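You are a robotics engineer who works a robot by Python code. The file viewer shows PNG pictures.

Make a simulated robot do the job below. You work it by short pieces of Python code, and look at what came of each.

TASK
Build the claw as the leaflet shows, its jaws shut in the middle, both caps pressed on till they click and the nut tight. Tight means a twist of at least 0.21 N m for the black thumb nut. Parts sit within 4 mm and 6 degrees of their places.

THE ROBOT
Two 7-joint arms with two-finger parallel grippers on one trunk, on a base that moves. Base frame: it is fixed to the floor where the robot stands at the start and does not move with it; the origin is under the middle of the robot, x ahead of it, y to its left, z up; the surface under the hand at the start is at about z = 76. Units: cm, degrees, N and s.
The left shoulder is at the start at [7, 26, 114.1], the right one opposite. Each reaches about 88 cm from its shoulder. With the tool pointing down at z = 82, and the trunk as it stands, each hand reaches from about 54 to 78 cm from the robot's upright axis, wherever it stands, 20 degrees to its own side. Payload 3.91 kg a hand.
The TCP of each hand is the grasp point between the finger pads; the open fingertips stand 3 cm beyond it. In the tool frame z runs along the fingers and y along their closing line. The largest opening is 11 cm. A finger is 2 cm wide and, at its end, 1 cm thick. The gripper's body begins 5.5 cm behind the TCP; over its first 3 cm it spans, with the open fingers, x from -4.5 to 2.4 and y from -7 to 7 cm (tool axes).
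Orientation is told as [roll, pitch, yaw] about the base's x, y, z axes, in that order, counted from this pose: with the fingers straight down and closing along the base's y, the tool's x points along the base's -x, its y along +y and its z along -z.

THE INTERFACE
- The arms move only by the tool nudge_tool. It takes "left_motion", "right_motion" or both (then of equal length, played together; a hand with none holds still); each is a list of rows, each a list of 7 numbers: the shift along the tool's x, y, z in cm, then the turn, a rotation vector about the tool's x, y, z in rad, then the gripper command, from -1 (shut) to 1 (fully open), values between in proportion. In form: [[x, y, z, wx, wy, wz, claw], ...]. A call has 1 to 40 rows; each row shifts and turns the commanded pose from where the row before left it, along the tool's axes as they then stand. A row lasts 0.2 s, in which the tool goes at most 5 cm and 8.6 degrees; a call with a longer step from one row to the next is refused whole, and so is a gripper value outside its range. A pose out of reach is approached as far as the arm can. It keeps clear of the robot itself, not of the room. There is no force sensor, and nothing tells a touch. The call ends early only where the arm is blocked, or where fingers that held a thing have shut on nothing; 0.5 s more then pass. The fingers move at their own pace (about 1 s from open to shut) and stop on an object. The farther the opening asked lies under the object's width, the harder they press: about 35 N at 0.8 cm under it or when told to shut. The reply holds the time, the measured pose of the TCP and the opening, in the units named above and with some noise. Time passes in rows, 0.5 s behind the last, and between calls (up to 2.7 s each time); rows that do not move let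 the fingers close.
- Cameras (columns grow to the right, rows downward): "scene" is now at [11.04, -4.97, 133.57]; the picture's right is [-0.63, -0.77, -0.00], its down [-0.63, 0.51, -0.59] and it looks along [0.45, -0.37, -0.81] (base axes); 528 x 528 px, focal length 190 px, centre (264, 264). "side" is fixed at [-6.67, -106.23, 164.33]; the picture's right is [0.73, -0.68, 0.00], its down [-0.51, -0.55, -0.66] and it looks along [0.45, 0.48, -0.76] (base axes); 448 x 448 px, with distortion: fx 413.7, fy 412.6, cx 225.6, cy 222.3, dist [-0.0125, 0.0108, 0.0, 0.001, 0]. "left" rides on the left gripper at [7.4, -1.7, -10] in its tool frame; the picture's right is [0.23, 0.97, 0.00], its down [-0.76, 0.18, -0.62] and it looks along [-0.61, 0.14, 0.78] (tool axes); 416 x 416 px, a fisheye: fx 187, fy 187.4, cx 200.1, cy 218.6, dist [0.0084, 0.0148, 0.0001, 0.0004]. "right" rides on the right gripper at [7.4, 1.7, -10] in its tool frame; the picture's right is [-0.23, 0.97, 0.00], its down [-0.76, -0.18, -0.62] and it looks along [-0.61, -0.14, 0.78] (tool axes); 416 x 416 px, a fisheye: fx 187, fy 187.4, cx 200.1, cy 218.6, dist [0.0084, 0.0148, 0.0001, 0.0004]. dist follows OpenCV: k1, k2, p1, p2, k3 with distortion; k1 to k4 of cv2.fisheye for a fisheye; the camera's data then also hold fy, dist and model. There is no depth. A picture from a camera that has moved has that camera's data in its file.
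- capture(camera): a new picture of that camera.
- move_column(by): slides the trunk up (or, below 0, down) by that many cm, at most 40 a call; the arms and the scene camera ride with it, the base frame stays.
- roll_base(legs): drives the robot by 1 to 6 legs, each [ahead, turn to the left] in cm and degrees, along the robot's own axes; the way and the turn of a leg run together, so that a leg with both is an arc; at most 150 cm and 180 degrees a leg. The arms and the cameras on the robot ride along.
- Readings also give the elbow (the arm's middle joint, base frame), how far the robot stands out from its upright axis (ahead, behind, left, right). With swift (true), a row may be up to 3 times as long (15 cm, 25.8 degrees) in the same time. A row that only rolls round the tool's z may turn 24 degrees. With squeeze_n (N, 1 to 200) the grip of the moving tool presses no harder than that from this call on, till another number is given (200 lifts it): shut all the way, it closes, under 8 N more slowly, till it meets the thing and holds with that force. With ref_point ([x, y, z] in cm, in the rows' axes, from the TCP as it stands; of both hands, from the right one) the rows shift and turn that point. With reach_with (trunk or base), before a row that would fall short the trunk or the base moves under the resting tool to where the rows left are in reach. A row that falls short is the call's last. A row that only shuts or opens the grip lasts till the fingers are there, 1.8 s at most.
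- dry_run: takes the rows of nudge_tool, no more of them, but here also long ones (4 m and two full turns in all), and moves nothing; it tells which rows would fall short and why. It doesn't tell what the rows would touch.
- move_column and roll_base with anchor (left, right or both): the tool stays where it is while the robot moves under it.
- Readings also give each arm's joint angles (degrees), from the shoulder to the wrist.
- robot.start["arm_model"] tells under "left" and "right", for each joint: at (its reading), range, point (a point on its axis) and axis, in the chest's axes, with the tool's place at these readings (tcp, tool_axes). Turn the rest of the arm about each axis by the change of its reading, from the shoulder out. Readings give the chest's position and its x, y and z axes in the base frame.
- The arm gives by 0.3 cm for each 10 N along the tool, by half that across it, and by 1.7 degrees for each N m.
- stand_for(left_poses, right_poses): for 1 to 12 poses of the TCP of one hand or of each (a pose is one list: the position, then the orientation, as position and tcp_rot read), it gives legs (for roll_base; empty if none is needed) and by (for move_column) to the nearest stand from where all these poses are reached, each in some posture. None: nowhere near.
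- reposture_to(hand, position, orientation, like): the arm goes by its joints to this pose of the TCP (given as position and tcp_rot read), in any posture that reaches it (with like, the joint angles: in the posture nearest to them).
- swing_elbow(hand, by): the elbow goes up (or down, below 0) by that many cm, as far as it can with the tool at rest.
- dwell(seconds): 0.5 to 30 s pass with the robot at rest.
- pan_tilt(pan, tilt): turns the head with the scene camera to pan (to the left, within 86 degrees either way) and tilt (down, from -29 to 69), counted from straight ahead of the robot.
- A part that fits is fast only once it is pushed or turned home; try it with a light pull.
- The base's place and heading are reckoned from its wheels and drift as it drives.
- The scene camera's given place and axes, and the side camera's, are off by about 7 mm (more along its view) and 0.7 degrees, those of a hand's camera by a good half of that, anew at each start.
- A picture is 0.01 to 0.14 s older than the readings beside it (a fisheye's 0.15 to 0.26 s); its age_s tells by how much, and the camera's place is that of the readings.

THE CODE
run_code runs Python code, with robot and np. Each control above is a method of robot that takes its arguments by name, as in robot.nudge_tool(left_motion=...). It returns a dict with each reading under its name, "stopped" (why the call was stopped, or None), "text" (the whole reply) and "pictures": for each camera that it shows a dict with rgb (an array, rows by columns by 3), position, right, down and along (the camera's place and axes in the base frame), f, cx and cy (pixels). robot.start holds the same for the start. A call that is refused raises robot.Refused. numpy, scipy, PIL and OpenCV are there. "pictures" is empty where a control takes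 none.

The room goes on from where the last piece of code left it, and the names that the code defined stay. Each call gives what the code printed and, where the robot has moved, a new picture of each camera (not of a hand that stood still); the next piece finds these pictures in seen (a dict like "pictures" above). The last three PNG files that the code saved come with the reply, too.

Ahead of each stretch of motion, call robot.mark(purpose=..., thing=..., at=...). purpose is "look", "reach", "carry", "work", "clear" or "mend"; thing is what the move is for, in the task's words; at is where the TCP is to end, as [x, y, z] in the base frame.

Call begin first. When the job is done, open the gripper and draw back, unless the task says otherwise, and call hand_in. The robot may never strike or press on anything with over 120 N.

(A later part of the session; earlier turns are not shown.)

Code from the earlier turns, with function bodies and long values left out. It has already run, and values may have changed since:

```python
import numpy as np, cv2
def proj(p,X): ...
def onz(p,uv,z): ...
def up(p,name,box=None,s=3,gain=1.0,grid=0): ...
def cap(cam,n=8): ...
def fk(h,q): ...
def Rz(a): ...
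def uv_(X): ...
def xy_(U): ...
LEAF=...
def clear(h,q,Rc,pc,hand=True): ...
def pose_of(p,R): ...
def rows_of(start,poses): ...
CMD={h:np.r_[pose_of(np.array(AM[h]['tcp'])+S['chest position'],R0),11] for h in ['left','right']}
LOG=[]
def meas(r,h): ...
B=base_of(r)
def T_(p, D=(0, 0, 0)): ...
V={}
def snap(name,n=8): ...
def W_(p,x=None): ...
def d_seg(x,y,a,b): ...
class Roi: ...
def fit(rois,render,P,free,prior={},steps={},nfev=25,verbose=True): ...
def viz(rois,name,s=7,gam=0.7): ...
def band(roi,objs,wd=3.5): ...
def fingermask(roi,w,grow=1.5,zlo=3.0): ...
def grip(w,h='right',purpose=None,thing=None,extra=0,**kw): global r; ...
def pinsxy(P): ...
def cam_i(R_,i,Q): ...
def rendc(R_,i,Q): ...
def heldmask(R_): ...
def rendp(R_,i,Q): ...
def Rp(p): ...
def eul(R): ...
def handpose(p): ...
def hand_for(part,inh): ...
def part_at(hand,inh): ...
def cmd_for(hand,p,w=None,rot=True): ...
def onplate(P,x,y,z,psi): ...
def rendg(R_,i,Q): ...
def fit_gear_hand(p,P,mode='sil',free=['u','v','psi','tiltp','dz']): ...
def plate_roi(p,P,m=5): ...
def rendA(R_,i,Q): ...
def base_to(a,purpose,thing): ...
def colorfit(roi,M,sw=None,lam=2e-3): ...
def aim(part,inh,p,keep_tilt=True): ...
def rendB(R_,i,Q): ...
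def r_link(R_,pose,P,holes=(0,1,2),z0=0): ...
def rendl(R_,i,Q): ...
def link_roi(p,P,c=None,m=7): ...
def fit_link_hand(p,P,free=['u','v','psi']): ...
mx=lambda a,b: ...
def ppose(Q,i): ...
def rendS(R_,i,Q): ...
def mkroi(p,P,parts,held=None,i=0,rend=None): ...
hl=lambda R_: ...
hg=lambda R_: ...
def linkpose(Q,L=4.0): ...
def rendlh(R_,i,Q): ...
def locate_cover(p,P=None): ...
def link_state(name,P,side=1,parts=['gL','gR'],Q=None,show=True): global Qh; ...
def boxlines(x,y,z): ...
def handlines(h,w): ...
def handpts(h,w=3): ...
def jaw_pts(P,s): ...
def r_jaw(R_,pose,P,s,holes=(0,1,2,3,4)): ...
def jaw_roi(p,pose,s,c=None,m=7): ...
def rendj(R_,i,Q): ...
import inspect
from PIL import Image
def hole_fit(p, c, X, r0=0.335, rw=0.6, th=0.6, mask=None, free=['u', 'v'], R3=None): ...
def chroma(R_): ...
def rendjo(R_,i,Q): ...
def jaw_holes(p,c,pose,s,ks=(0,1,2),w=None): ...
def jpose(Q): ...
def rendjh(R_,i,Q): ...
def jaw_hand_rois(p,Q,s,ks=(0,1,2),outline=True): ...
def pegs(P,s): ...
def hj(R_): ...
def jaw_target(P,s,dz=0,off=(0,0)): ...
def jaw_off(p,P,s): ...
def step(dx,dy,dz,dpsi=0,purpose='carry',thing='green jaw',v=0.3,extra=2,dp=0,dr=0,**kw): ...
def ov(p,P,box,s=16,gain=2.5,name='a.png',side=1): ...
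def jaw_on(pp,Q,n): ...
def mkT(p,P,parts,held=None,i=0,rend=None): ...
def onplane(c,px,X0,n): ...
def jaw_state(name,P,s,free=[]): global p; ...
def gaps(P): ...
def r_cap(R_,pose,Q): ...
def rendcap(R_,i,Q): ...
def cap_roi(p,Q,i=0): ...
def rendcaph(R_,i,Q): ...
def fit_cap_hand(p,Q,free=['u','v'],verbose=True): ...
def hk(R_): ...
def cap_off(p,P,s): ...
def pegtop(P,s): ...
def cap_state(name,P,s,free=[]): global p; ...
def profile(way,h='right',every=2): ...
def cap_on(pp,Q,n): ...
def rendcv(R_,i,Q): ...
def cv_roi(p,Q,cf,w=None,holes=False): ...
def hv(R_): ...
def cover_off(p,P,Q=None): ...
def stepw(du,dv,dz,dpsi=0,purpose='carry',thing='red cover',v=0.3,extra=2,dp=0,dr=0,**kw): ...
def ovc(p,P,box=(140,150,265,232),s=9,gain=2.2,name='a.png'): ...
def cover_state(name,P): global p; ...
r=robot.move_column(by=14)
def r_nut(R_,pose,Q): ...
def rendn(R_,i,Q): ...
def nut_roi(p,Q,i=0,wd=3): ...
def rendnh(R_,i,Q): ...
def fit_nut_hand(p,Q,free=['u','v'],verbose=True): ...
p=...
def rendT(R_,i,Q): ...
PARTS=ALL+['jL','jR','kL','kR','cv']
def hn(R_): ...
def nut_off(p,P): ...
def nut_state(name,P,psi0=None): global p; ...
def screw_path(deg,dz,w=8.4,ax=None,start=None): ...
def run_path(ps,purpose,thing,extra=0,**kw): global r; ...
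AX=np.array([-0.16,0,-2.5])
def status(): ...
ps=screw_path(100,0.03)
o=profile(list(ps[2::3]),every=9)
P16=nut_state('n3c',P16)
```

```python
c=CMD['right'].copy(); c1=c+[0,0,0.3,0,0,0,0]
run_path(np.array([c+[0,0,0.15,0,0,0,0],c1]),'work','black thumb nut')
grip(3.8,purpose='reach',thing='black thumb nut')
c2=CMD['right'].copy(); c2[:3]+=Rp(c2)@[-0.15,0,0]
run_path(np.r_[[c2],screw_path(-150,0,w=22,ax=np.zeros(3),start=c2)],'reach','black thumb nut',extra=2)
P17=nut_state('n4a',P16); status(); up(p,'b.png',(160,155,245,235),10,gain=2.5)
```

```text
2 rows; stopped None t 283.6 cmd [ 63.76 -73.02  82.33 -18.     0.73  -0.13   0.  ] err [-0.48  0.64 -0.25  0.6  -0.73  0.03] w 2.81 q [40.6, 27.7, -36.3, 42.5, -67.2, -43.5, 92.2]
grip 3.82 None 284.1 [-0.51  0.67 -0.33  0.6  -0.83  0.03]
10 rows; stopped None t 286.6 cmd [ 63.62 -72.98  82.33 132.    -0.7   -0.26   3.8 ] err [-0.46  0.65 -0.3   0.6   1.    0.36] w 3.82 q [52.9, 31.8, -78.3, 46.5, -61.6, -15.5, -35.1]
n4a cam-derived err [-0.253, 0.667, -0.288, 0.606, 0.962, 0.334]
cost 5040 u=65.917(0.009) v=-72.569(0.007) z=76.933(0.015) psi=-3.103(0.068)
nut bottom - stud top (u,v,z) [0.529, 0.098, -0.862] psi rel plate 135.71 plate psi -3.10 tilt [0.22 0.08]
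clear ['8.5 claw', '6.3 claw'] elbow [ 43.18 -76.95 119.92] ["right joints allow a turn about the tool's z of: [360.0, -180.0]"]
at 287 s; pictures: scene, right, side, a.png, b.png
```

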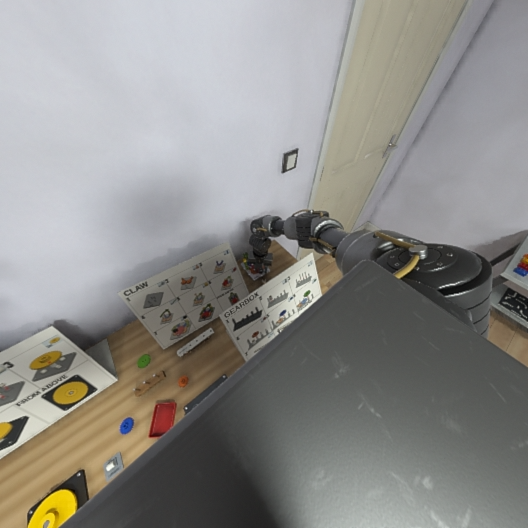

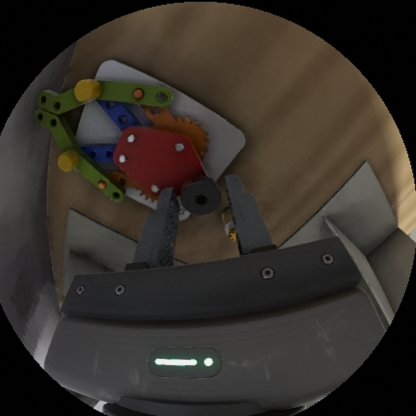

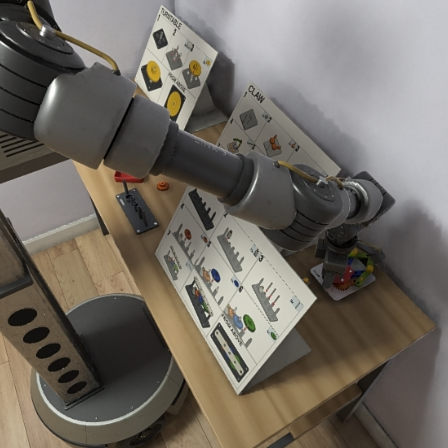

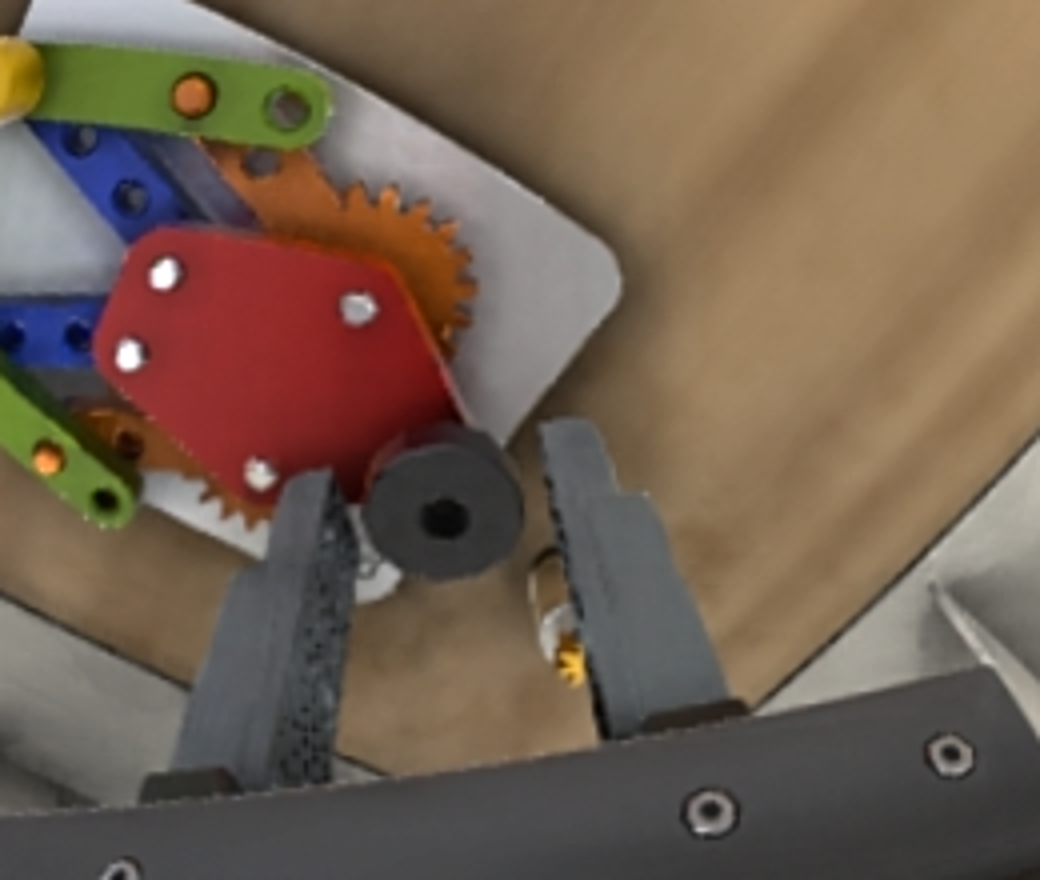

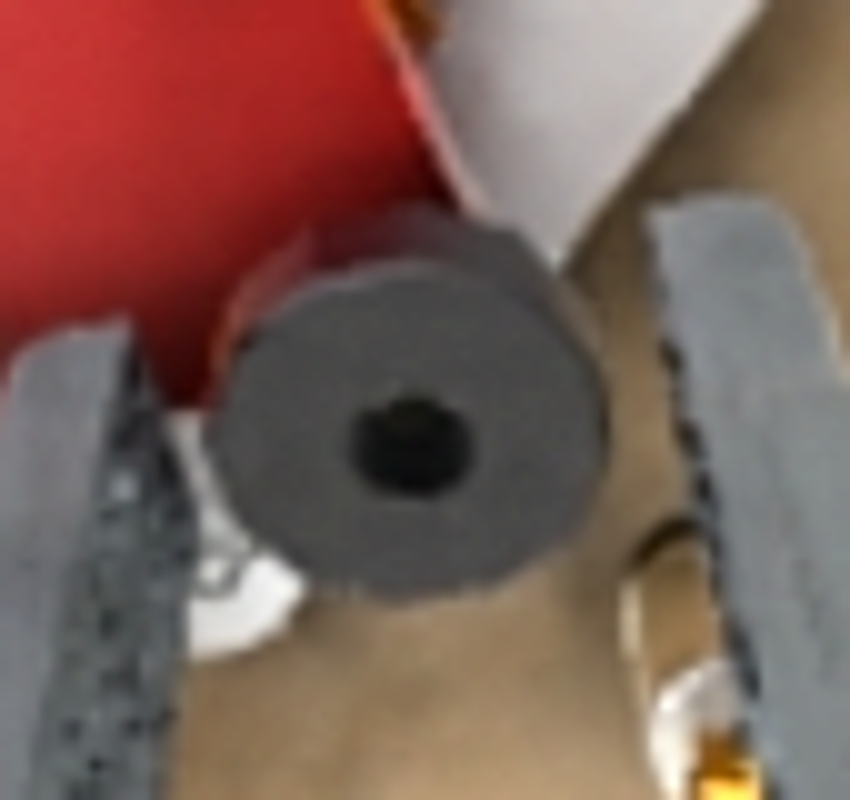

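```python
def nut_state(name,P,psi0=None,new=True):
    global p
    if new: p=snap(name,10)
    else: p=V[name]
    P=dict(P); 
    if psi0 is not None: P['psi']=psi0
    h=handpose(p); a=h[:3]+Rp(h)@[AX[0],0,-3]; o=a-Rz(P['psi'])@[-3.1,0,0]; P['u'],P['v']=o[:2]
    for it in range(4):
        R_=mkT(p,P,PARTS,hn); P=fit([R_],rendT,P,['u','v','z','psi'],verbose=it==3)
    p['d']=nut_off(p,P); p['P']=P; up(p,'a.png',(40,40,370,290),3,gain=1.8); return P
AX=np.array([0,0,-2.5]); P17=nut_state('n4a',dict(P16,z=76.8),new=False)
def rendnp(R_,i,Q):
    R_.setcam(W_(R_.p)); return r_nut(R_,onplate(R_.p['P'],Q['nx'],Q['ny'],Q['ntop']-Q['nh'],Q['psin']),Q)
def np_roi(p,Q):
    R_=Roi(p,(168,160,235,230)); R_.w=band(R_,rendnp(R_,0,Q),3)*fingermask(R_,p['w'],1.0); return R_
Q=dict(N=12,nr=1.43,nh=1.0,nhr=0.42,nx=-3.1,ny=0,ntop=3.35,psin=15.8)
for it in range(2):
    rs=[np_roi(V[n],Q) for n in('n3c','n4a')]; Q=fit(rs,rendnp,Q,['nx','ny','ntop','nr','nh','nhr','psin'])
viz(rs,'b.png',9); QNP=Q
for n in('n2h','n3a','n3b','n3c'):
    Q=dict(QNP,nx=-3.1,ny=0,psin=handpose(V[n])[3]-V[n]['P']['psi']); print(n,end=' '); fit([np_roi(V[n],Q)],rendnp,Q,['ntop'])
```

```text
cost 2644 u=66.501(0.005) v=-72.576(0.005) z=76.799(0.009) psi=-3.046(0.046)
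nut bottom - stud top (u,v,z) [-0.055, 0.107, -0.728] psi rel plate 135.65 plate psi -3.05 tilt [0.22 0.08]
cost 293 nx=-3.075(0.015) ny=0.056(0.015) ntop=3.347(0.030) nr=1.440(0.016) nh=0.902(0.069) nhr=0.433(0.023) psin=17.522(1.710)
cost 281 nx=-3.076(0.015) ny=0.056(0.015) ntop=3.346(0.030) nr=1.440(0.016) nh=0.900(0.069) nhr=0.433(0.023) psin=17.463(1.688)
n2h cost 173 ntop=3.484(0.015)
n3a cost 93 ntop=3.437(0.027)
n3b cost 171 ntop=3.406(0.017)
n3c cost 147 ntop=3.347(0.031)
at 287 s; pictures: a.png, b.png
```

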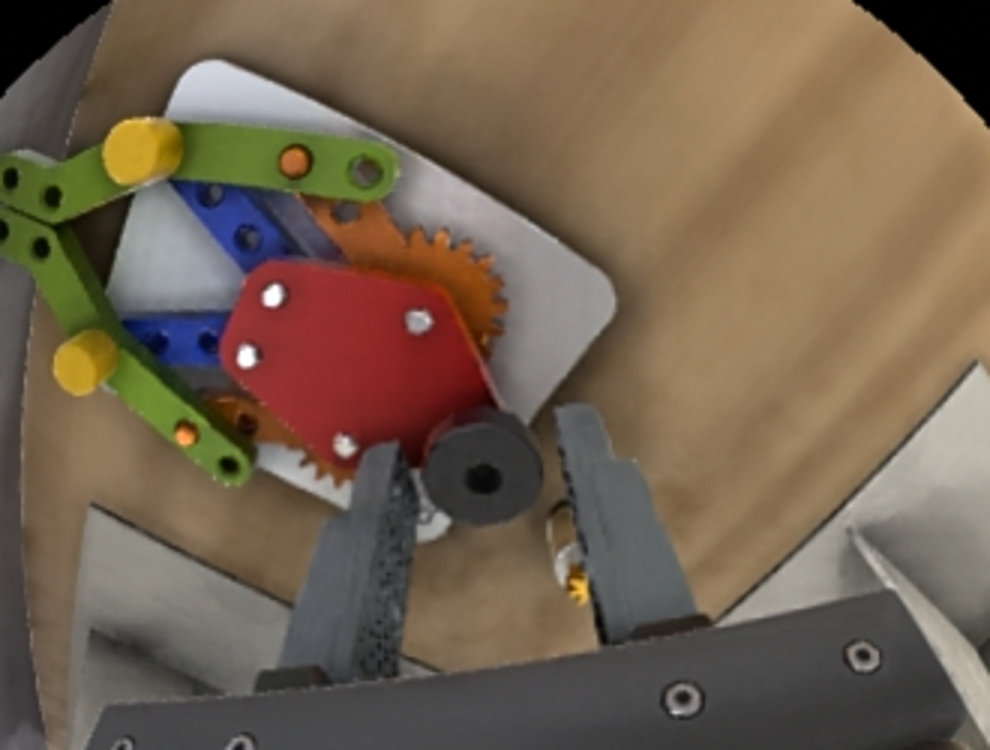

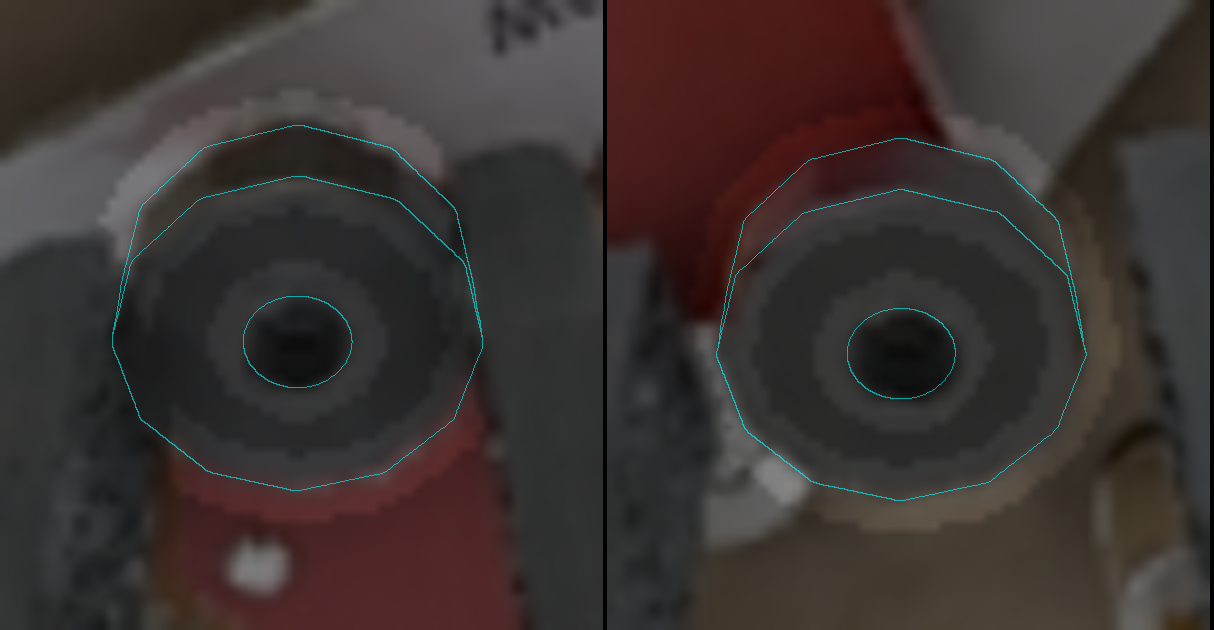

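```python
c2=CMD['right']+[0.04,-0.07,0,0,0,0,0]
run_path(np.r_[[c2],screw_path(-150,0,w=22,ax=np.zeros(3),start=c2)],'reach','black thumb nut',extra=2)
def ntop(p):
    Q=dict(QNP,nx=-3.1,ny=0,psin=handpose(p)[3]-p['P']['psi'],ntop=2.8+p['d'][2]+1.29)
    for it in range(2): Q=fit([np_roi(p,Q)],rendnp,Q,['ntop'],verbose=it==1)
    return Q['ntop']
P17=nut_state('n4b',P17); status(); ntop(p)
ps=screw_path(360,0,w=20); o=profile(list(ps),every=20); print(robot.dry_run(right_motion=rows_of(CMD['right'],ps))['text'][:300])
```

```text
10 rows; stopped None t 288.9 cmd [ 63.66 -73.05  82.33 282.     0.48   0.57   3.8 ] err [-0.5   0.61 -0.3   0.8  -0.38 -0.77] w 3.82 q [67.8, 29.8, -123.8, 55.0, -42.2, 6.7, -158.4]
n4b cam-derived err [-0.561, 0.803, -0.329, 0.852, -0.519, -0.775]
cost 1714 u=66.235(0.006) v=-72.388(0.005) z=76.840(0.009) psi=-3.257(0.050)
nut bottom - stud top (u,v,z) [-0.058, -0.03, -0.809] psi rel plate 286.11 plate psi -3.26 tilt [-0.09 -0.2 ]
clear ['8.0 claw', '2.0 claw'] elbow [ 46.92 -76.05 125.33] ["right joints allow a turn about the tool's z of: [360.0, -30.0]"]
cost 157 ntop=3.373(0.014)
[ 64. -73.  82. 280.] 8.2 claw | 2.2 claw [  68.   30. -123.   55.  -42.    6. -157.]
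[ 64. -73.  82. 206.] 8.5 claw | 6.3 claw [  60.   32. -100.   50.  -54.   -4.  -97.]
[ 64. -73.  82. 132.] 8.8 claw | 6.7 claw [ 53.  32. -77.  46. -61. -16. -35.]
[ 64. -73.  82.  57.] 7.2 gear | 7.2 claw [ 46.  31. -56.  44. -65. -30.  27.]
[ 64. -73.  82. -17.] 4.8 gear | 6.4 claw [ 40.  28. -34.  43. -67. -45.  90.]
[ 64. -73.  82. -78.] 2.5 gear | 2.2 claw [ 35.  24. -15.  44. -64. -59. 139.]
every row is in reach
at 289 s; pictures: scene, right, side, a.png
```

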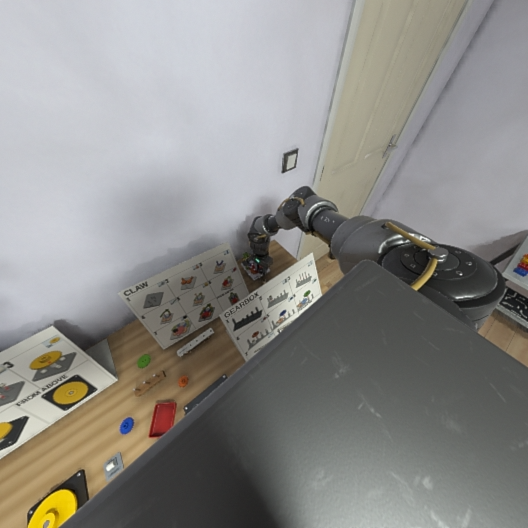

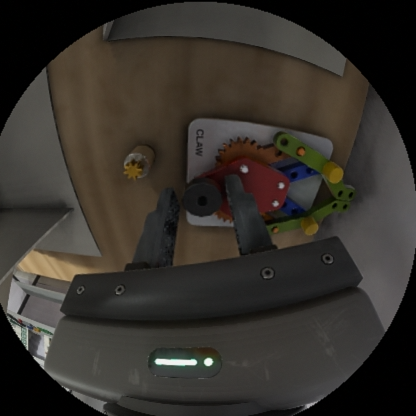

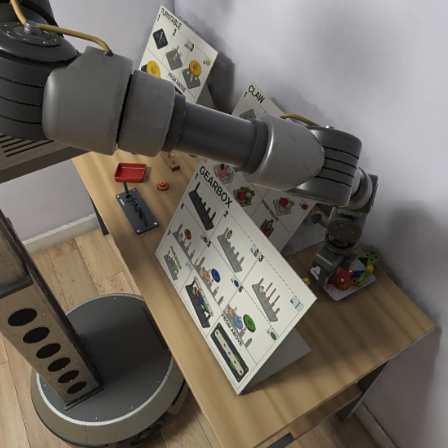

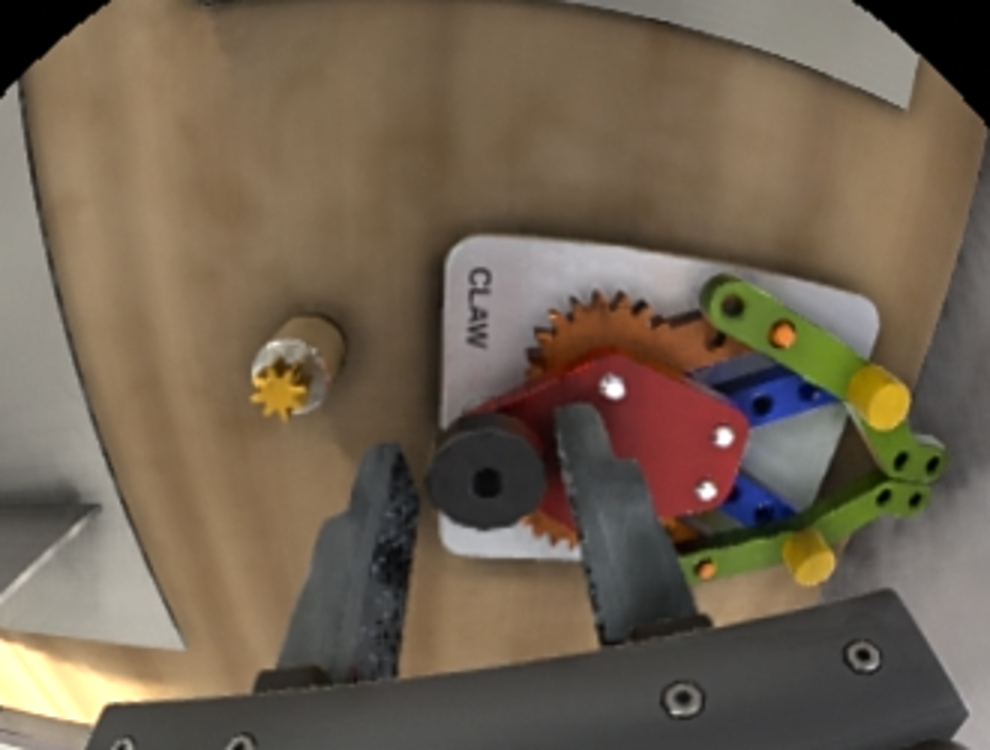

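```python
I=V['j2a']['rgb'][86:156,6:70].astype(float); im=cv2.resize(np.clip(I*2.0,0,255).astype(np.uint8),None,fx=15,fy=15,interpolation=cv2.INTER_CUBIC); Image.fromarray(im).save('a.png')
best=[]
L=LEAF['claw']; nL=np.cross(L[1]-L[0],L[2]-L[0]); Xf=onplane(W_(V['j2a']),(45,125),L[0],nL); print(Xf)
for n,q in V.items():
    if 'tp' in q:
        uv=proj(W_(q),Xf); best.append((round(np.linalg.norm(W_(q)['position']-Xf),1),n,uv.round().tolist(),W_(q)['position'].round().tolist()))
print(sorted(best)[:12])
```

```text
[ 60.15 -38.87  79.89]
[(np.float64(21.1), 'j2c', [-24.0, 168.0], [41.0, -38.0, 89.0]), (np.float64(21.1), 'j2d', [-24.0, 168.0], [41.0, -38.0, 89.0]), (np.float64(22.0), 'j2b', [-13.0, 165.0], [41.0, -38.0, 90.0]), (np.float64(24.2), 'c1c', [-65.0, -54.0], [63.0, -16.0, 88.0]), (np.float64(24.3), 'c1d', [-66.0, -56.0], [63.0, -16.0, 88.0]), (np.float64(25.4), 'c1b', [-30.0, -62.0], [63.0, -16.0, 91.0]), (np.float64(27.7), 'j2a', [45.0, 125.0], [41.0, -37.0, 100.0]), (np.float64(28.6), 'n4b', [153.0, -206.0], [63.0, -65.0, 91.0]), (np.float64(28.7), 'n2g', [220.0, -206.0], [62.0, -65.0, 92.0]), (np.float64(28.7), 'n2h', [220.0, -206.0], [62.0, -65.0, 92.0]), (np.float64(28.9), 'n2c', [217.0, -198.0], [62.0, -65.0, 92.0]), (np.float64(28.9), 'n2f', [219.0, -202.0], [62.0, -65.0, 92.0])]
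at 289 s; pictures: a.png
```

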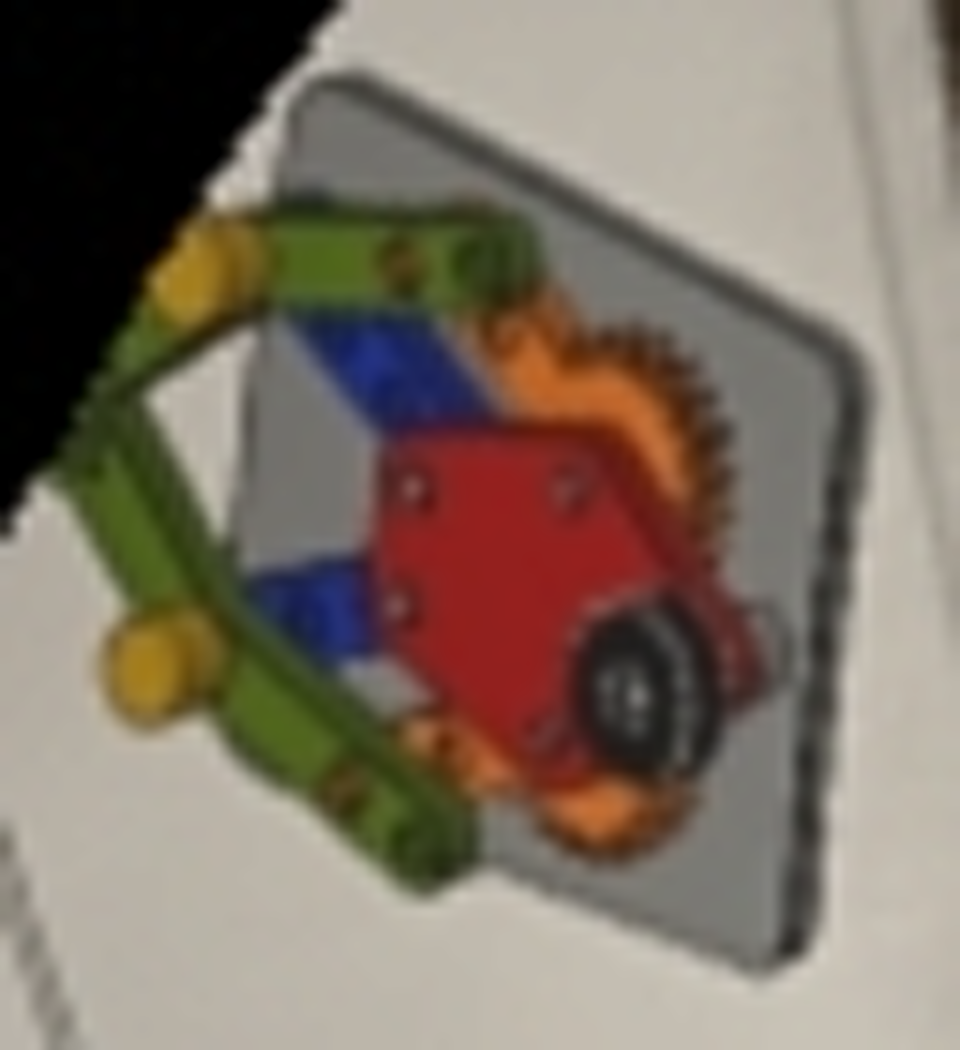

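```python
c=W_(V['j2a']); e1=(L[1]-L[0])/np.linalg.norm(L[1]-L[0]); e2=np.cross(nL/np.linalg.norm(nL),e1)
def lf(px): X=onplane(c,np.array(px)/15+[6,86]-0.5,L[0],nL)-L[0]; return np.array([X@e1,X@e2])
D=[((3.4,-.9,1.8),(412,489)),((3.4,.9,1.8),(398,605)),((0,-2,1.8),(568,485)),((0,2,1.8),(541,735)),((7.73,2.96,2.9),(148,670)),((7.73,-2.96,2.9),(188,280)),((4.33,4.06,1.8),(343,790)),((4.33,-4.06,1.8),(398,265)),((-4.38,-5.28,0),(850,340)),((-4.38,5.28,0),(772,980)),((8.77,-5.28,0),(298,62))]
X=np.array([d[0] for d in D]); Y=np.array([lf(d[1]) for d in D]); A=np.linalg.lstsq(np.c_[X,np.ones(len(X))],Y,rcond=None)[0]; print(np.round(np.c_[X,np.ones(len(X))]@A-Y,2).tolist())
from scipy.optimize import least_squares
def pj(a,X): return (np.c_[X,np.ones(len(X))]@a[:8].reshape(4,2))/(1+X@a[8:])[:,None]
Y0=Y.mean(0); A[3]-=Y0
s_=least_squares(lambda a:np.r_[(pj(a,X)-(Y-Y0)).ravel(),a[8:]*2],np.r_[A.ravel(),0,0,0]); print(np.abs(s_.fun).max(),s_.x[8:])
y=lf((628,695))-Y0
for z in(2.6,2.8,3.0,3.2,3.4,3.6): print(z,np.round(pj(s_.x,np.array([[-3.1,0,z]]))[0]-y,2),np.round(np.array([-3.1,0,z,1])@A-y,2))
```

```text
[[0.03, -0.02], [0.02, -0.02], [0.03, -0.01], [0.01, 0.0], [-0.06, 0.05], [0.01, -0.02], [-0.01, 0.02], [0.01, -0.03], [-0.05, 0.05], [0.02, -0.03], [0.01, -0.0]]
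0.05858414455575173 [ 0.  0. -0.]
2.6 [ 0.02 -0.24] [ 0.08 -0.25]
2.8 [ 0.02 -0.16] [ 0.07 -0.17]
3.0 [ 0.01 -0.08] [ 0.07 -0.1 ]
3.2 [ 0.01 -0.  ] [ 0.07 -0.02]
3.4 [0.   0.07] [0.07 0.06]
3.6 [-0.    0.15] [0.06 0.13]
at 289 s; pictures: none, as the robot has not moved
```

```python
ST=onplate(P17,-3.1,0,0,0)[:3]; PSI0=P17['psi']
def side_pts(n=3):
    s=cap('side',n); I=s['rgb'].astype(float); m=(I[...,1]>1.12*I[...,0])&(I[...,1]>1.9*I[...,2])&(I[...,1]>45); m[:235]=0; m[345:]=0; m[:,:315]=0; m[:,410:]=0
    y,x=np.nonzero(m); c=T_(s); return np.array([onz(c,np.array([a,b],float),78.2)[:2] for a,b in zip(x,y)]),s
def jaw_dist(X,d,off):
    Y=(X-off-ST[:2])@Rz(PSI0+d)[:2,:2]+[-3.1,0]; x,y=Y[:,0],np.abs(Y[:,1]); q=[(2.8,4.54),(7.73,2.96),(10.42,0.72),(12.05,0.72)]
    return np.min([d_seg(x,y,q[i],q[i+1]) for i in range(3)],0)
X,s=side_pts(8); print(len(X))
from scipy.optimize import minimize
cs=lambda X,d,off:np.mean(np.minimum(jaw_dist(X,d,off),2.0)**2)
SOFF=minimize(lambda o:cs(X,0,o),[0.3,0.3],method='Nelder-Mead').x; print(SOFF,cs(X,0,SOFF))
def plate_turn():
    X,s=side_pts(); ds=np.arange(-40,10,0.25)
    if len(X)<25: return None,len(X)
    c=[cs(X,d,SOFF) for d in ds]; return ds[np.argmin(c)],len(X)
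print(plate_turn(),plate_turn(),[round(cs(X,d,SOFF),2) for d in(-20,-10,-5,-2,0,2,5)])
```

```text
84
[2.13 2.1 ] 0.13293778420254992
(np.float64(0.0), 79) (np.float64(0.0), 78) [np.float64(3.43), np.float64(1.36), np.float64(0.55), np.float64(0.21), np.float64(0.13), np.float64(0.22), np.float64(0.69)]
at 289 s; pictures: none, as the robot has not moved
```

```python
def stroke(n,deg=27.5):
    for k in range(n):
        global r
        ps=screw_path(deg,0,w=14,ax=np.zeros(3)); robot.mark(purpose='work',thing='black thumb nut',at=[float(x) for x in xy_(ps[-1][:3])]) if k==0 else None
        r=robot.nudge_tool(right_motion=rows_of(CMD['right'],ps)); CMD['right']=ps[-1].copy()
        e=meas(r,'right')-CMD['right'][:6]; e[3]=(e[3]+180)%360-180; d,nn=plate_turn()
        print('t %.1f psi %.1f'%(r['clock'],CMD['right'][3]),'err',e[:4],'w',r['right_grip_width'],'plate',d,nn,r['stopped'])
        if r['stopped'] or d is None or d<-2.0 or r['right_grip_width']>2.92: return False
    return True
grip(0,purpose='reach',thing='black thumb nut')
c=CMD['right'].copy(); run_path(np.array([c+[0,0,-0.17,0,0,0,0],c+[0,0,-0.34,0,0,0,0]]),'work','black thumb nut')
print(stroke(6))
```

```text
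grip 2.82 None 289.6 [  -0.61    0.73   -0.34 -359.2    -0.38   -0.77]
2 rows; stopped None t 290.5 cmd [ 63.66 -73.05  81.99 282.     0.48   0.57   0.  ] err [-0.61  0.72  0.    0.8  -0.38 -0.77] w 2.82 q [67.7, 29.5, -123.8, 54.2, -42.3, 7.3, -158.7]
t 291.2 psi 254.5 err [-0.61  0.72 -0.01  0.7 ] w 2.82 plate 0.0 68 None
t 292.0 psi 227.0 err [-0.61  0.72 -0.02  0.8 ] w 2.82 plate 0.5 49 None
t 292.8 psi 199.5 err [-0.61  0.72 -0.03  0.8 ] w 2.82 plate 0.5 52 None
t 293.6 psi 172.0 err [-0.61  0.71 -0.04  0.9 ] w 2.82 plate 0.0 63 None
t 294.4 psi 144.5 err [-0.61  0.71 -0.05  0.8 ] w 2.82 plate 0.25 69 None
t 295.2 psi 117.0 err [-0.52  0.66 -0.14  0.8 ] w 2.82 plate -1.0 35 None
True
at 295 s; pictures: scene, right, side
```

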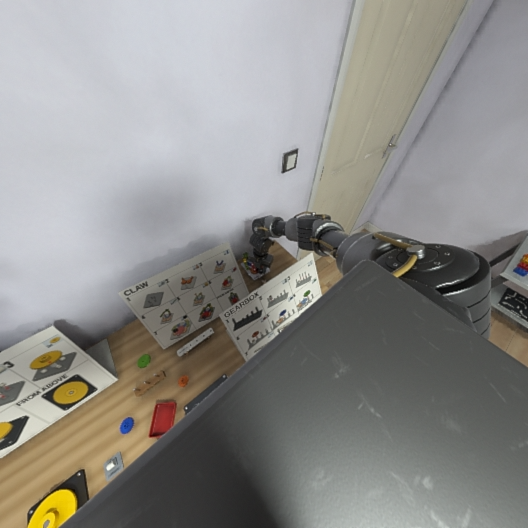

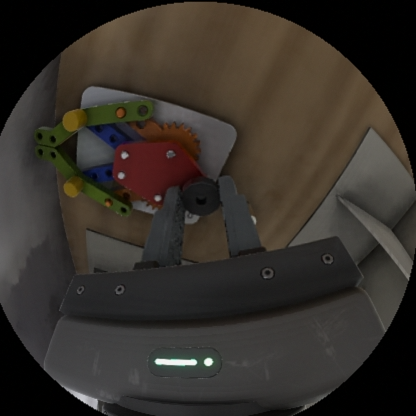

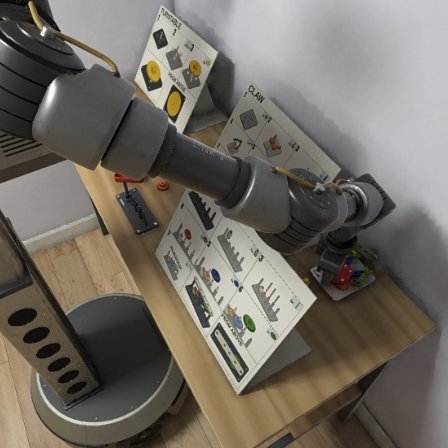

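```python
P17=nut_state('n5a',P17); ntop(p)
if abs(P17['psi']-PSI0)<1.2:
    print(stroke(6)); status()
```

```text
n5a cam-derived err [-0.247, 0.458, 0.009, 0.96, 0.604, 0.151]
cost 2327 u=66.483(0.006) v=-72.927(0.005) z=76.829(0.009) psi=-5.379(0.050)
nut bottom - stud top (u,v,z) [0.027, 0.053, -0.801] psi rel plate 123.34 plate psi -5.38 tilt [-0.05 -0.28]
cost 161 ntop=3.295(0.023)
at 295 s; pictures: a.png
```

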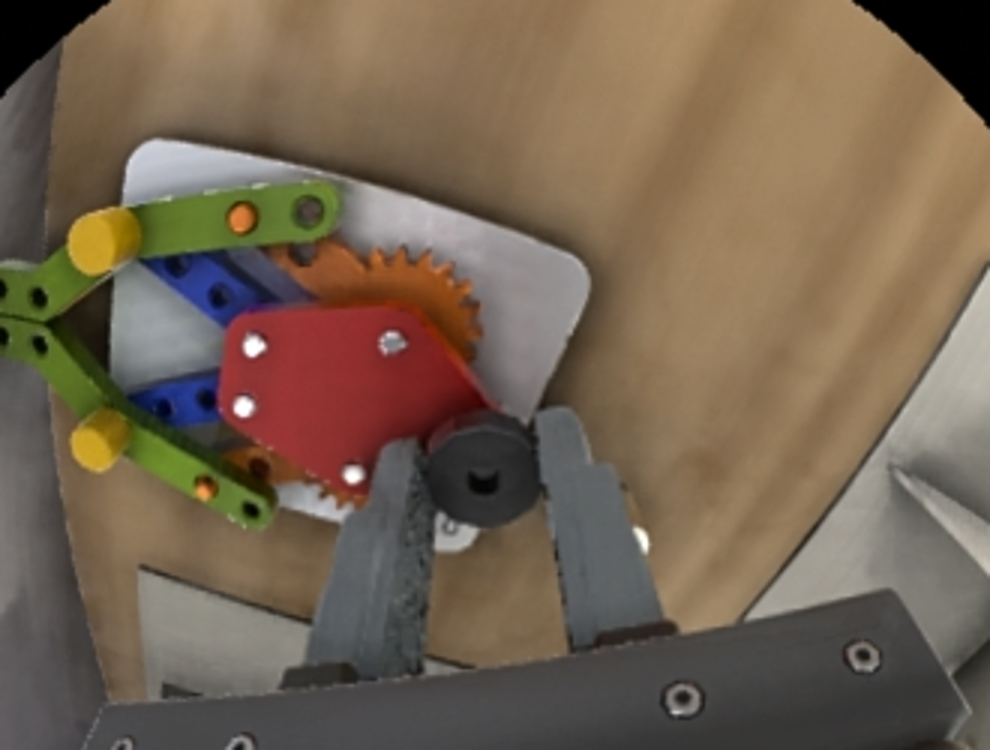

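```python
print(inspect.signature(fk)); o=fk('right',np.array(r['right_joint angles'])); print([np.shape(x) for x in o])
def fkyaw(rr,cmd):
    o=fk('right',np.array(rr['right_joint angles'])); R=[x for x in o if np.shape(x)==(3,3)][0]
    Rc=np.array(rr['chest axes']).T; e=pose_of(np.zeros(3),Rc@R)[3]-cmd[3]; return (e+180)%360-180
for e in LOG[-18:]+[dict(r,cmd=CMD)]:
    c=e['cmd']['right']; m=meas(e,'right'); print(e['clock'],'psi %.1f'%c[3],'tcp %.2f'%((m[3]-c[3]+180)%360-180),'fk %.2f'%fkyaw(e,c),'chest %.2f'%np.degrees(np.arctan2(e['chest axes'][0][1],e['chest axes'][0][0])),e['robot x, y, heading'],'z %.2f'%(m[2]-c[2]))
up(p,'b.png',(160,155,245,235),10,gain=2.5)
```

```text
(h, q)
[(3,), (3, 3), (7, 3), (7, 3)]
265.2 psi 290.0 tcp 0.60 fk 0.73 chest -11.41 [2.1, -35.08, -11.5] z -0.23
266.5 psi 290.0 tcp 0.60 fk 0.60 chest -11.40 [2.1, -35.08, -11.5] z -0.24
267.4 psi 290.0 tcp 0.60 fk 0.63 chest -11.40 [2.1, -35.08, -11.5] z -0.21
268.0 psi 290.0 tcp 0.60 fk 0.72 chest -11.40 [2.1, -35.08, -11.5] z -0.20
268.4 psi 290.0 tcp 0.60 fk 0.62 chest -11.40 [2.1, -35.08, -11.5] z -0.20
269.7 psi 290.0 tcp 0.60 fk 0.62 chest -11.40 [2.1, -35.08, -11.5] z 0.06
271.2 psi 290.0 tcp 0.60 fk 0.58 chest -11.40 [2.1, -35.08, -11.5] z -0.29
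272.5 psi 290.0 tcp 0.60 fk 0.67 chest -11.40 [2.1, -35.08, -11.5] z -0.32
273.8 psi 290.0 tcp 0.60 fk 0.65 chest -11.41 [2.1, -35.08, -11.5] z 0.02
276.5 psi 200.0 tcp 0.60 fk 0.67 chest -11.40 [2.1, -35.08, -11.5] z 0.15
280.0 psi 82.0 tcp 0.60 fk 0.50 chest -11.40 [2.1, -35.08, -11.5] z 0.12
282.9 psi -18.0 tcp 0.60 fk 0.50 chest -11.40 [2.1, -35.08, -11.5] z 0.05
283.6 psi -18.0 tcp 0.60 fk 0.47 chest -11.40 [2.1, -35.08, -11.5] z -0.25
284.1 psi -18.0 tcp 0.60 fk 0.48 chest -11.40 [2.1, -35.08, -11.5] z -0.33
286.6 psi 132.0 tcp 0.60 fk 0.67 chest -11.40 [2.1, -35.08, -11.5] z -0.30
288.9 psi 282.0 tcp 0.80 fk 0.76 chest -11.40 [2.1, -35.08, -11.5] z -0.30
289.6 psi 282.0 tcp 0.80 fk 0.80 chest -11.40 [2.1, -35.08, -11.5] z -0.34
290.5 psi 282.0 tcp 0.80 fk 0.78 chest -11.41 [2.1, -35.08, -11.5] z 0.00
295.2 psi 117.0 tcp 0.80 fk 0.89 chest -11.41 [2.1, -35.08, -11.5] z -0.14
at 295 s; pictures: b.png
```

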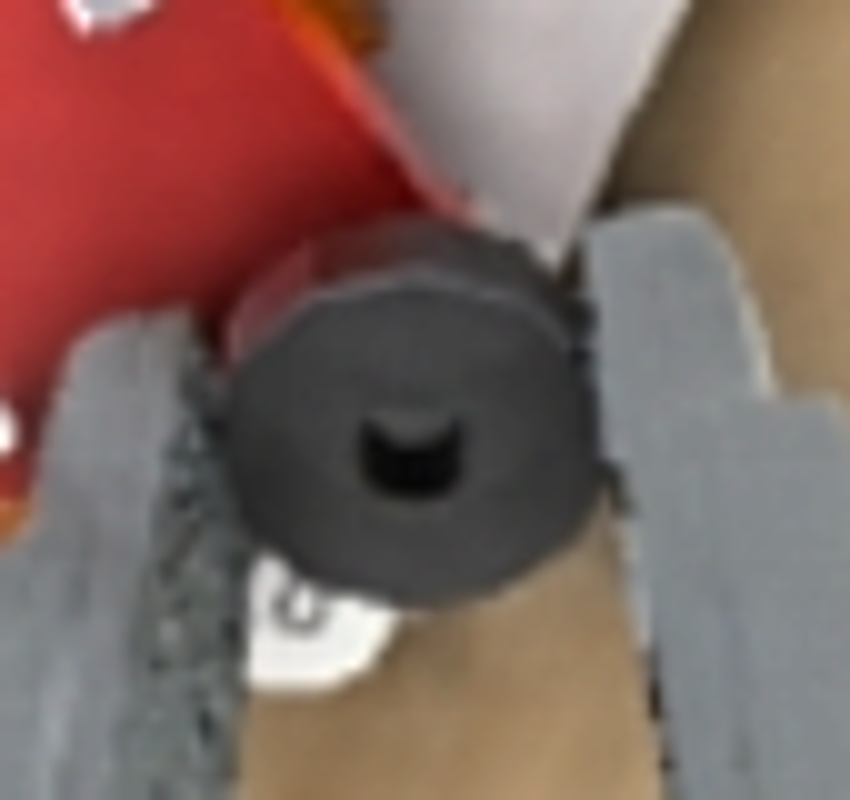

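```python
import inspect
def yawerr(n=12):
    es=[];fs=[];zs=[];ws=[]
    for i in range(n):
        rr=robot.capture(camera='right')
        if 'right_joint angles' in rr:
            e=meas(rr,'right')-CMD['right'][:6]; es.append((e[3]+180)%360-180); zs.append(e[2]); fs.append(fkyaw(rr,CMD['right'])); ws.append(rr['right_grip_width'])
    if es: print('yaw err %.3f +- %.3f  fk %.3f +- %.3f  z %.3f w %.3f'%(np.mean(es),np.std(es),np.mean(fs),np.std(fs),np.mean(zs),np.mean(ws)))
    else: print('no readings', list(rr.keys()))
yawerr()
stepw(0,0,-0.55,purpose='work',thing='black thumb nut',v=0.2,extra=1)
yawerr(); print(plate_turn())
```

```text
no readings ['stopped', 'text', 'taken', 'pictures']
4 rows; stopped None t 296.2 cmd [ 63.66 -73.05  81.44 117.    -0.61  -0.43   0.  ] err [-0.52  0.66  0.4   0.8   0.71  0.13] w 2.82 q [51.0, 31.4, -72.6, 44.7, -62.3, -18.6, -24.2] zc 139.95
no readings ['stopped', 'text', 'taken', 'pictures']
(np.float64(-1.0), 37)
at 296 s; pictures: scene, side
```

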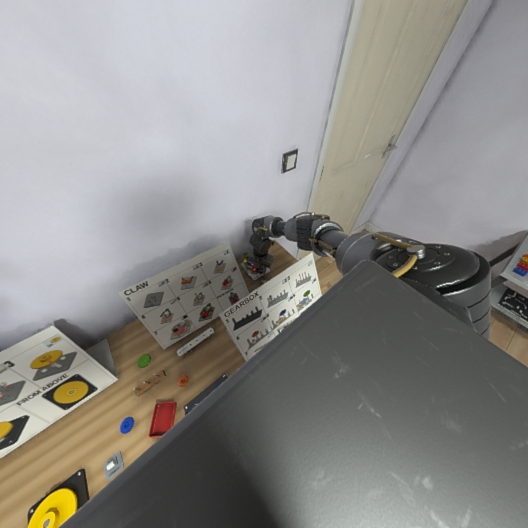

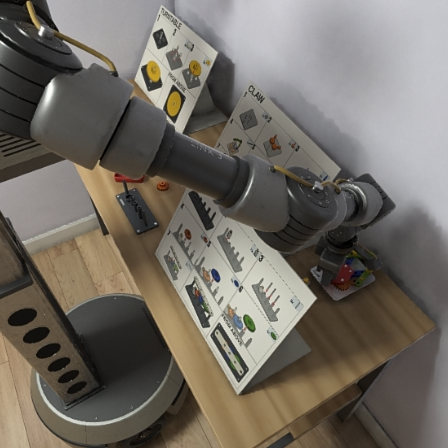

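```python
for L in LOG[-5:]:
    e=meas(L,'right')-L['cmd']['right'][:6]; e[3]=(e[3]+180)%360-180; print(L['clock'],L['cmd']['right'][:4],e,L['right_grip_width'],L['chest position'], round(fkyaw(L,L['cmd']['right']),2))
P18=nut_state('nt1',P17); print(P18['u'],P18['v'],P18['psi']); print(r['text'])
```

```text
286.6 [ 63.62 -72.98  82.33 132.  ] [-0.46  0.65 -0.3   0.6   1.    0.36] 3.82 [2.08, -34.88, 139.91] 0.67
288.9 [ 63.66 -73.05  82.33 282.  ] [-0.5   0.61 -0.3   0.8  -0.38 -0.77] 3.82 [2.07, -34.88, 139.91] 0.76
289.6 [ 63.66 -73.05  82.33 282.  ] [-0.61  0.73 -0.34  0.8  -0.38 -0.77] 2.82 [2.09, -34.85, 139.91] 0.8
290.5 [ 63.66 -73.05  81.99 282.  ] [-0.61  0.72  0.    0.8  -0.38 -0.77] 2.82 [1.92, -34.58, 139.99] 0.78
296.2 [ 63.66 -73.05  81.44 117.  ] [-0.52  0.66  0.4   0.8   0.71  0.13] 2.82 [1.69, -34.65, 139.95] 0.77
nt1 cam-derived err [-0.249, 0.459, 0.552, 0.89, 0.544, 0.113]
cost 2235 u=66.504(0.006) v=-72.792(0.005) z=76.828(0.009) psi=-2.713(0.049)
nut bottom - stud top (u,v,z) [0.018, 0.061, -0.806] psi rel plate 120.60 plate psi -2.71 tilt [-0.11 -0.32]
66.50379738649251 -72.79155980303504 -2.713048745879346
clock: 296.2
left_position: [50.12, -8.59, 132.21]
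left_tcp_rot: [-0.1, -0.3, 63.6]
left_grip_width: 11.0
left_joint angles: [144.8, 47.0, -129.1, 123.2, -75.1, 31.2, -127.2]
left_elbow: [36.17, 11.34, 161.19]
right_position: [47.44, -83.52, 81.84]
right_tcp_rot: [-0.3, -0.1, 106.3]
right_grip_width: 2.82
right_joint angles: [51.0, 31.4, -72.6, 44.7, -62.3, -18.6, -24.2]
right_elbow: [26.75, -83.79, 119.12]
right joints allow a turn about the tool's z of: [360.0, -190.0]
trunk travel left (down, up): [-90.9, 3.1]
robot x, y, heading: [2.1, -35.08, -11.5]
stands out: [60.2, 28.4, 60.1, 50.2]
chest position: [1.69, -34.65, 139.95]
chest axes: [[0.9802, -0.1979, 0.0021], [0.1979, 0.9802, -0.0012], [-0.0019, 0.0016, 1.0]]
head pan, tilt: [-39.3, 54.1]
at 296 s; pictures: a.png
```

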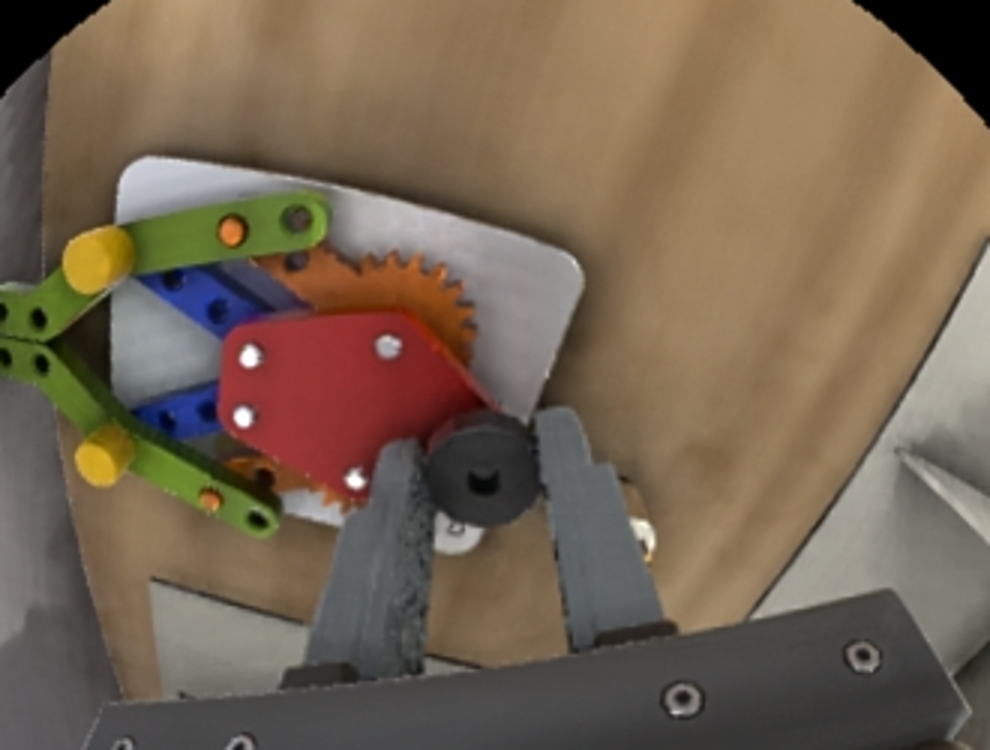

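```python
run_path(screw_path(12,0,w=6,ax=np.zeros(3)),'work','black thumb nut',extra=1); print('fk',fkyaw(r,CMD['right']))
P18=nut_state('nt2',P18); print(plate_turn())
```

```text
3 rows; stopped None t 296.9 cmd [ 63.66 -73.05  81.44 105.    -0.5   -0.55   0.  ] err [-0.52  0.66  0.4   0.7   0.5   0.45] w 2.82 q [49.9, 31.1, -68.9, 44.1, -63.2, -20.9, -14.1]
fk 0.6990283003109994
nt2 cam-derived err [-0.476, 0.373, 0.714, 0.77, 0.554, 0.306]
cost 1860 u=66.267(0.006) v=-72.945(0.005) z=76.998(0.009) psi=-3.818(0.052)
nut bottom - stud top (u,v,z) [0.018, 0.07, -0.815] psi rel plate 109.59 plate psi -3.82 tilt [ 0.   -0.24]
(np.float64(-0.75), 35)
at 297 s; pictures: scene, right, side, a.png
```

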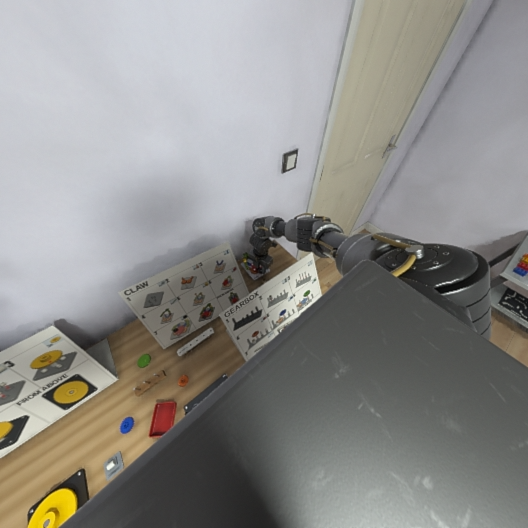

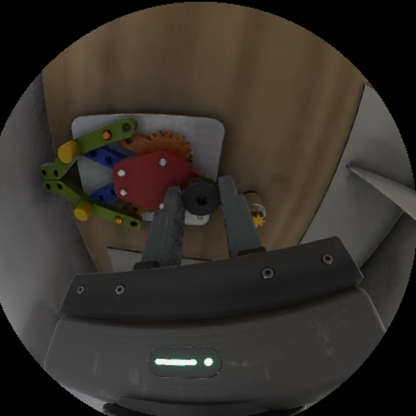

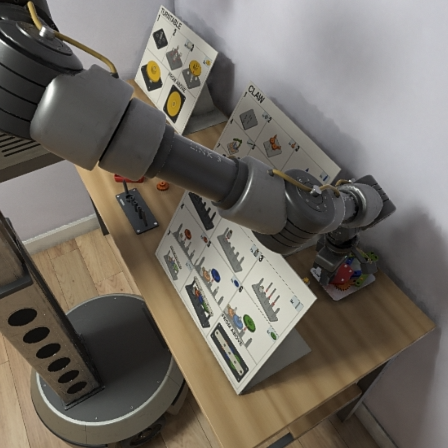

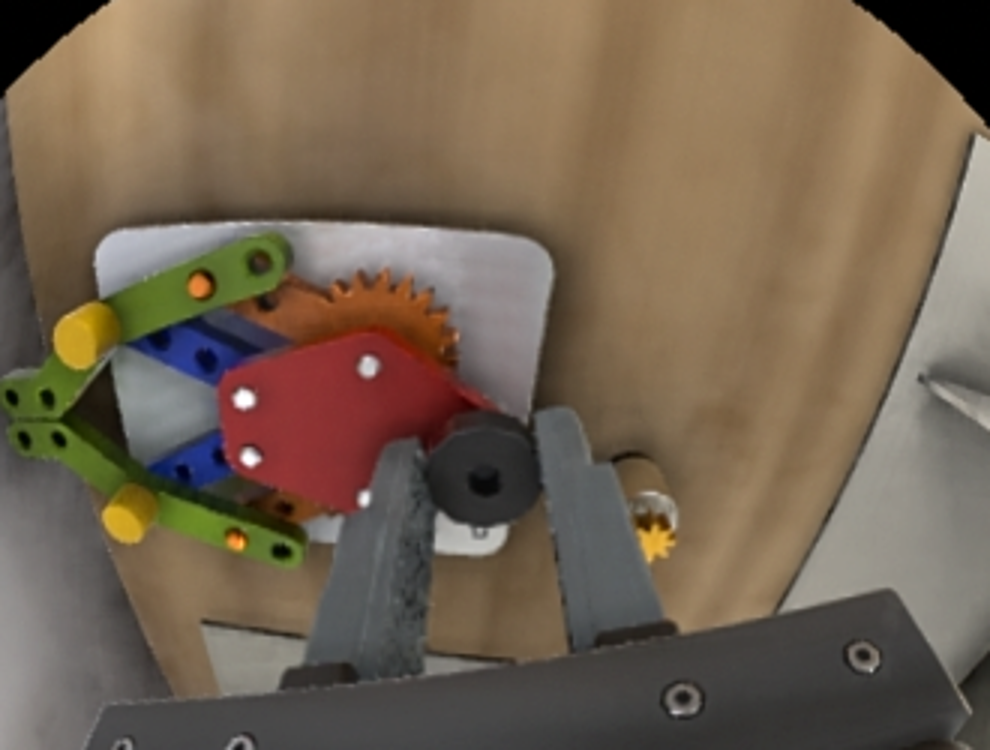

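```python
def tight(n,deg=15,w=8.0,lim=1.25,dl=-2.5):
    global r
    for k in range(n):
        ps=screw_path(deg,0,w=w,ax=np.zeros(3))
        if k==0: robot.mark(purpose='work',thing='black thumb nut',at=[float(x) for x in xy_(ps[-1][:3])])
        r=robot.nudge_tool(right_motion=rows_of(CMD['right'],ps)); CMD['right']=ps[-1].copy()
        LOG.append(dict({k_:v for k_,v in r.items() if k_!='pictures'},cmd={k_:v.copy() for k_,v in CMD.items()}))
        e=meas(r,'right')-CMD['right'][:6]; e[3]=(e[3]+180)%360-180; d,nn=plate_turn(); f=fkyaw(r,CMD['right'])
        print('t %.1f psi %.1f'%(r['clock'],CMD['right'][3]),'err',e[:4],'fk %.2f'%f,'w',r['right_grip_width'],'plate',d,nn,r['stopped'])
        if r['stopped'] or d is None or d<dl or r['right_grip_width']>2.9 or (e[3]+f)/2>lim: return False
    return True
print(tight(4))
P18=nut_state('nt3',P18)
```

```text
t 297.7 psi 90.0 err [-0.52  0.66  0.39  0.7 ] fk 0.79 w 2.82 plate 0.0 54 None
t 298.8 psi 75.0 err [-0.51  0.66  0.38  0.7 ] fk 0.65 w 2.82 plate 0.0 70 None
t 299.6 psi 60.0 err [-0.5   0.67  0.38  0.6 ] fk 0.52 w 2.82 plate 0.25 65 None
t 300.4 psi 45.0 err [-0.5   0.67  0.37  0.8 ] fk 0.79 w 2.82 plate -0.25 53 None
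True
nt3 cam-derived err [-0.561, 0.517, 0.453, 0.79, -0.124, 0.703]
cost 979 u=66.083(0.011) v=-72.769(0.006) z=76.823(0.016) psi=-4.171(0.083)
nut bottom - stud top (u,v,z) [0.106, 0.015, -0.9] psi rel plate 49.96 plate psi -4.17 tilt [ 0.05 -0.01]
at 300 s; pictures: scene, right, side, a.png
```

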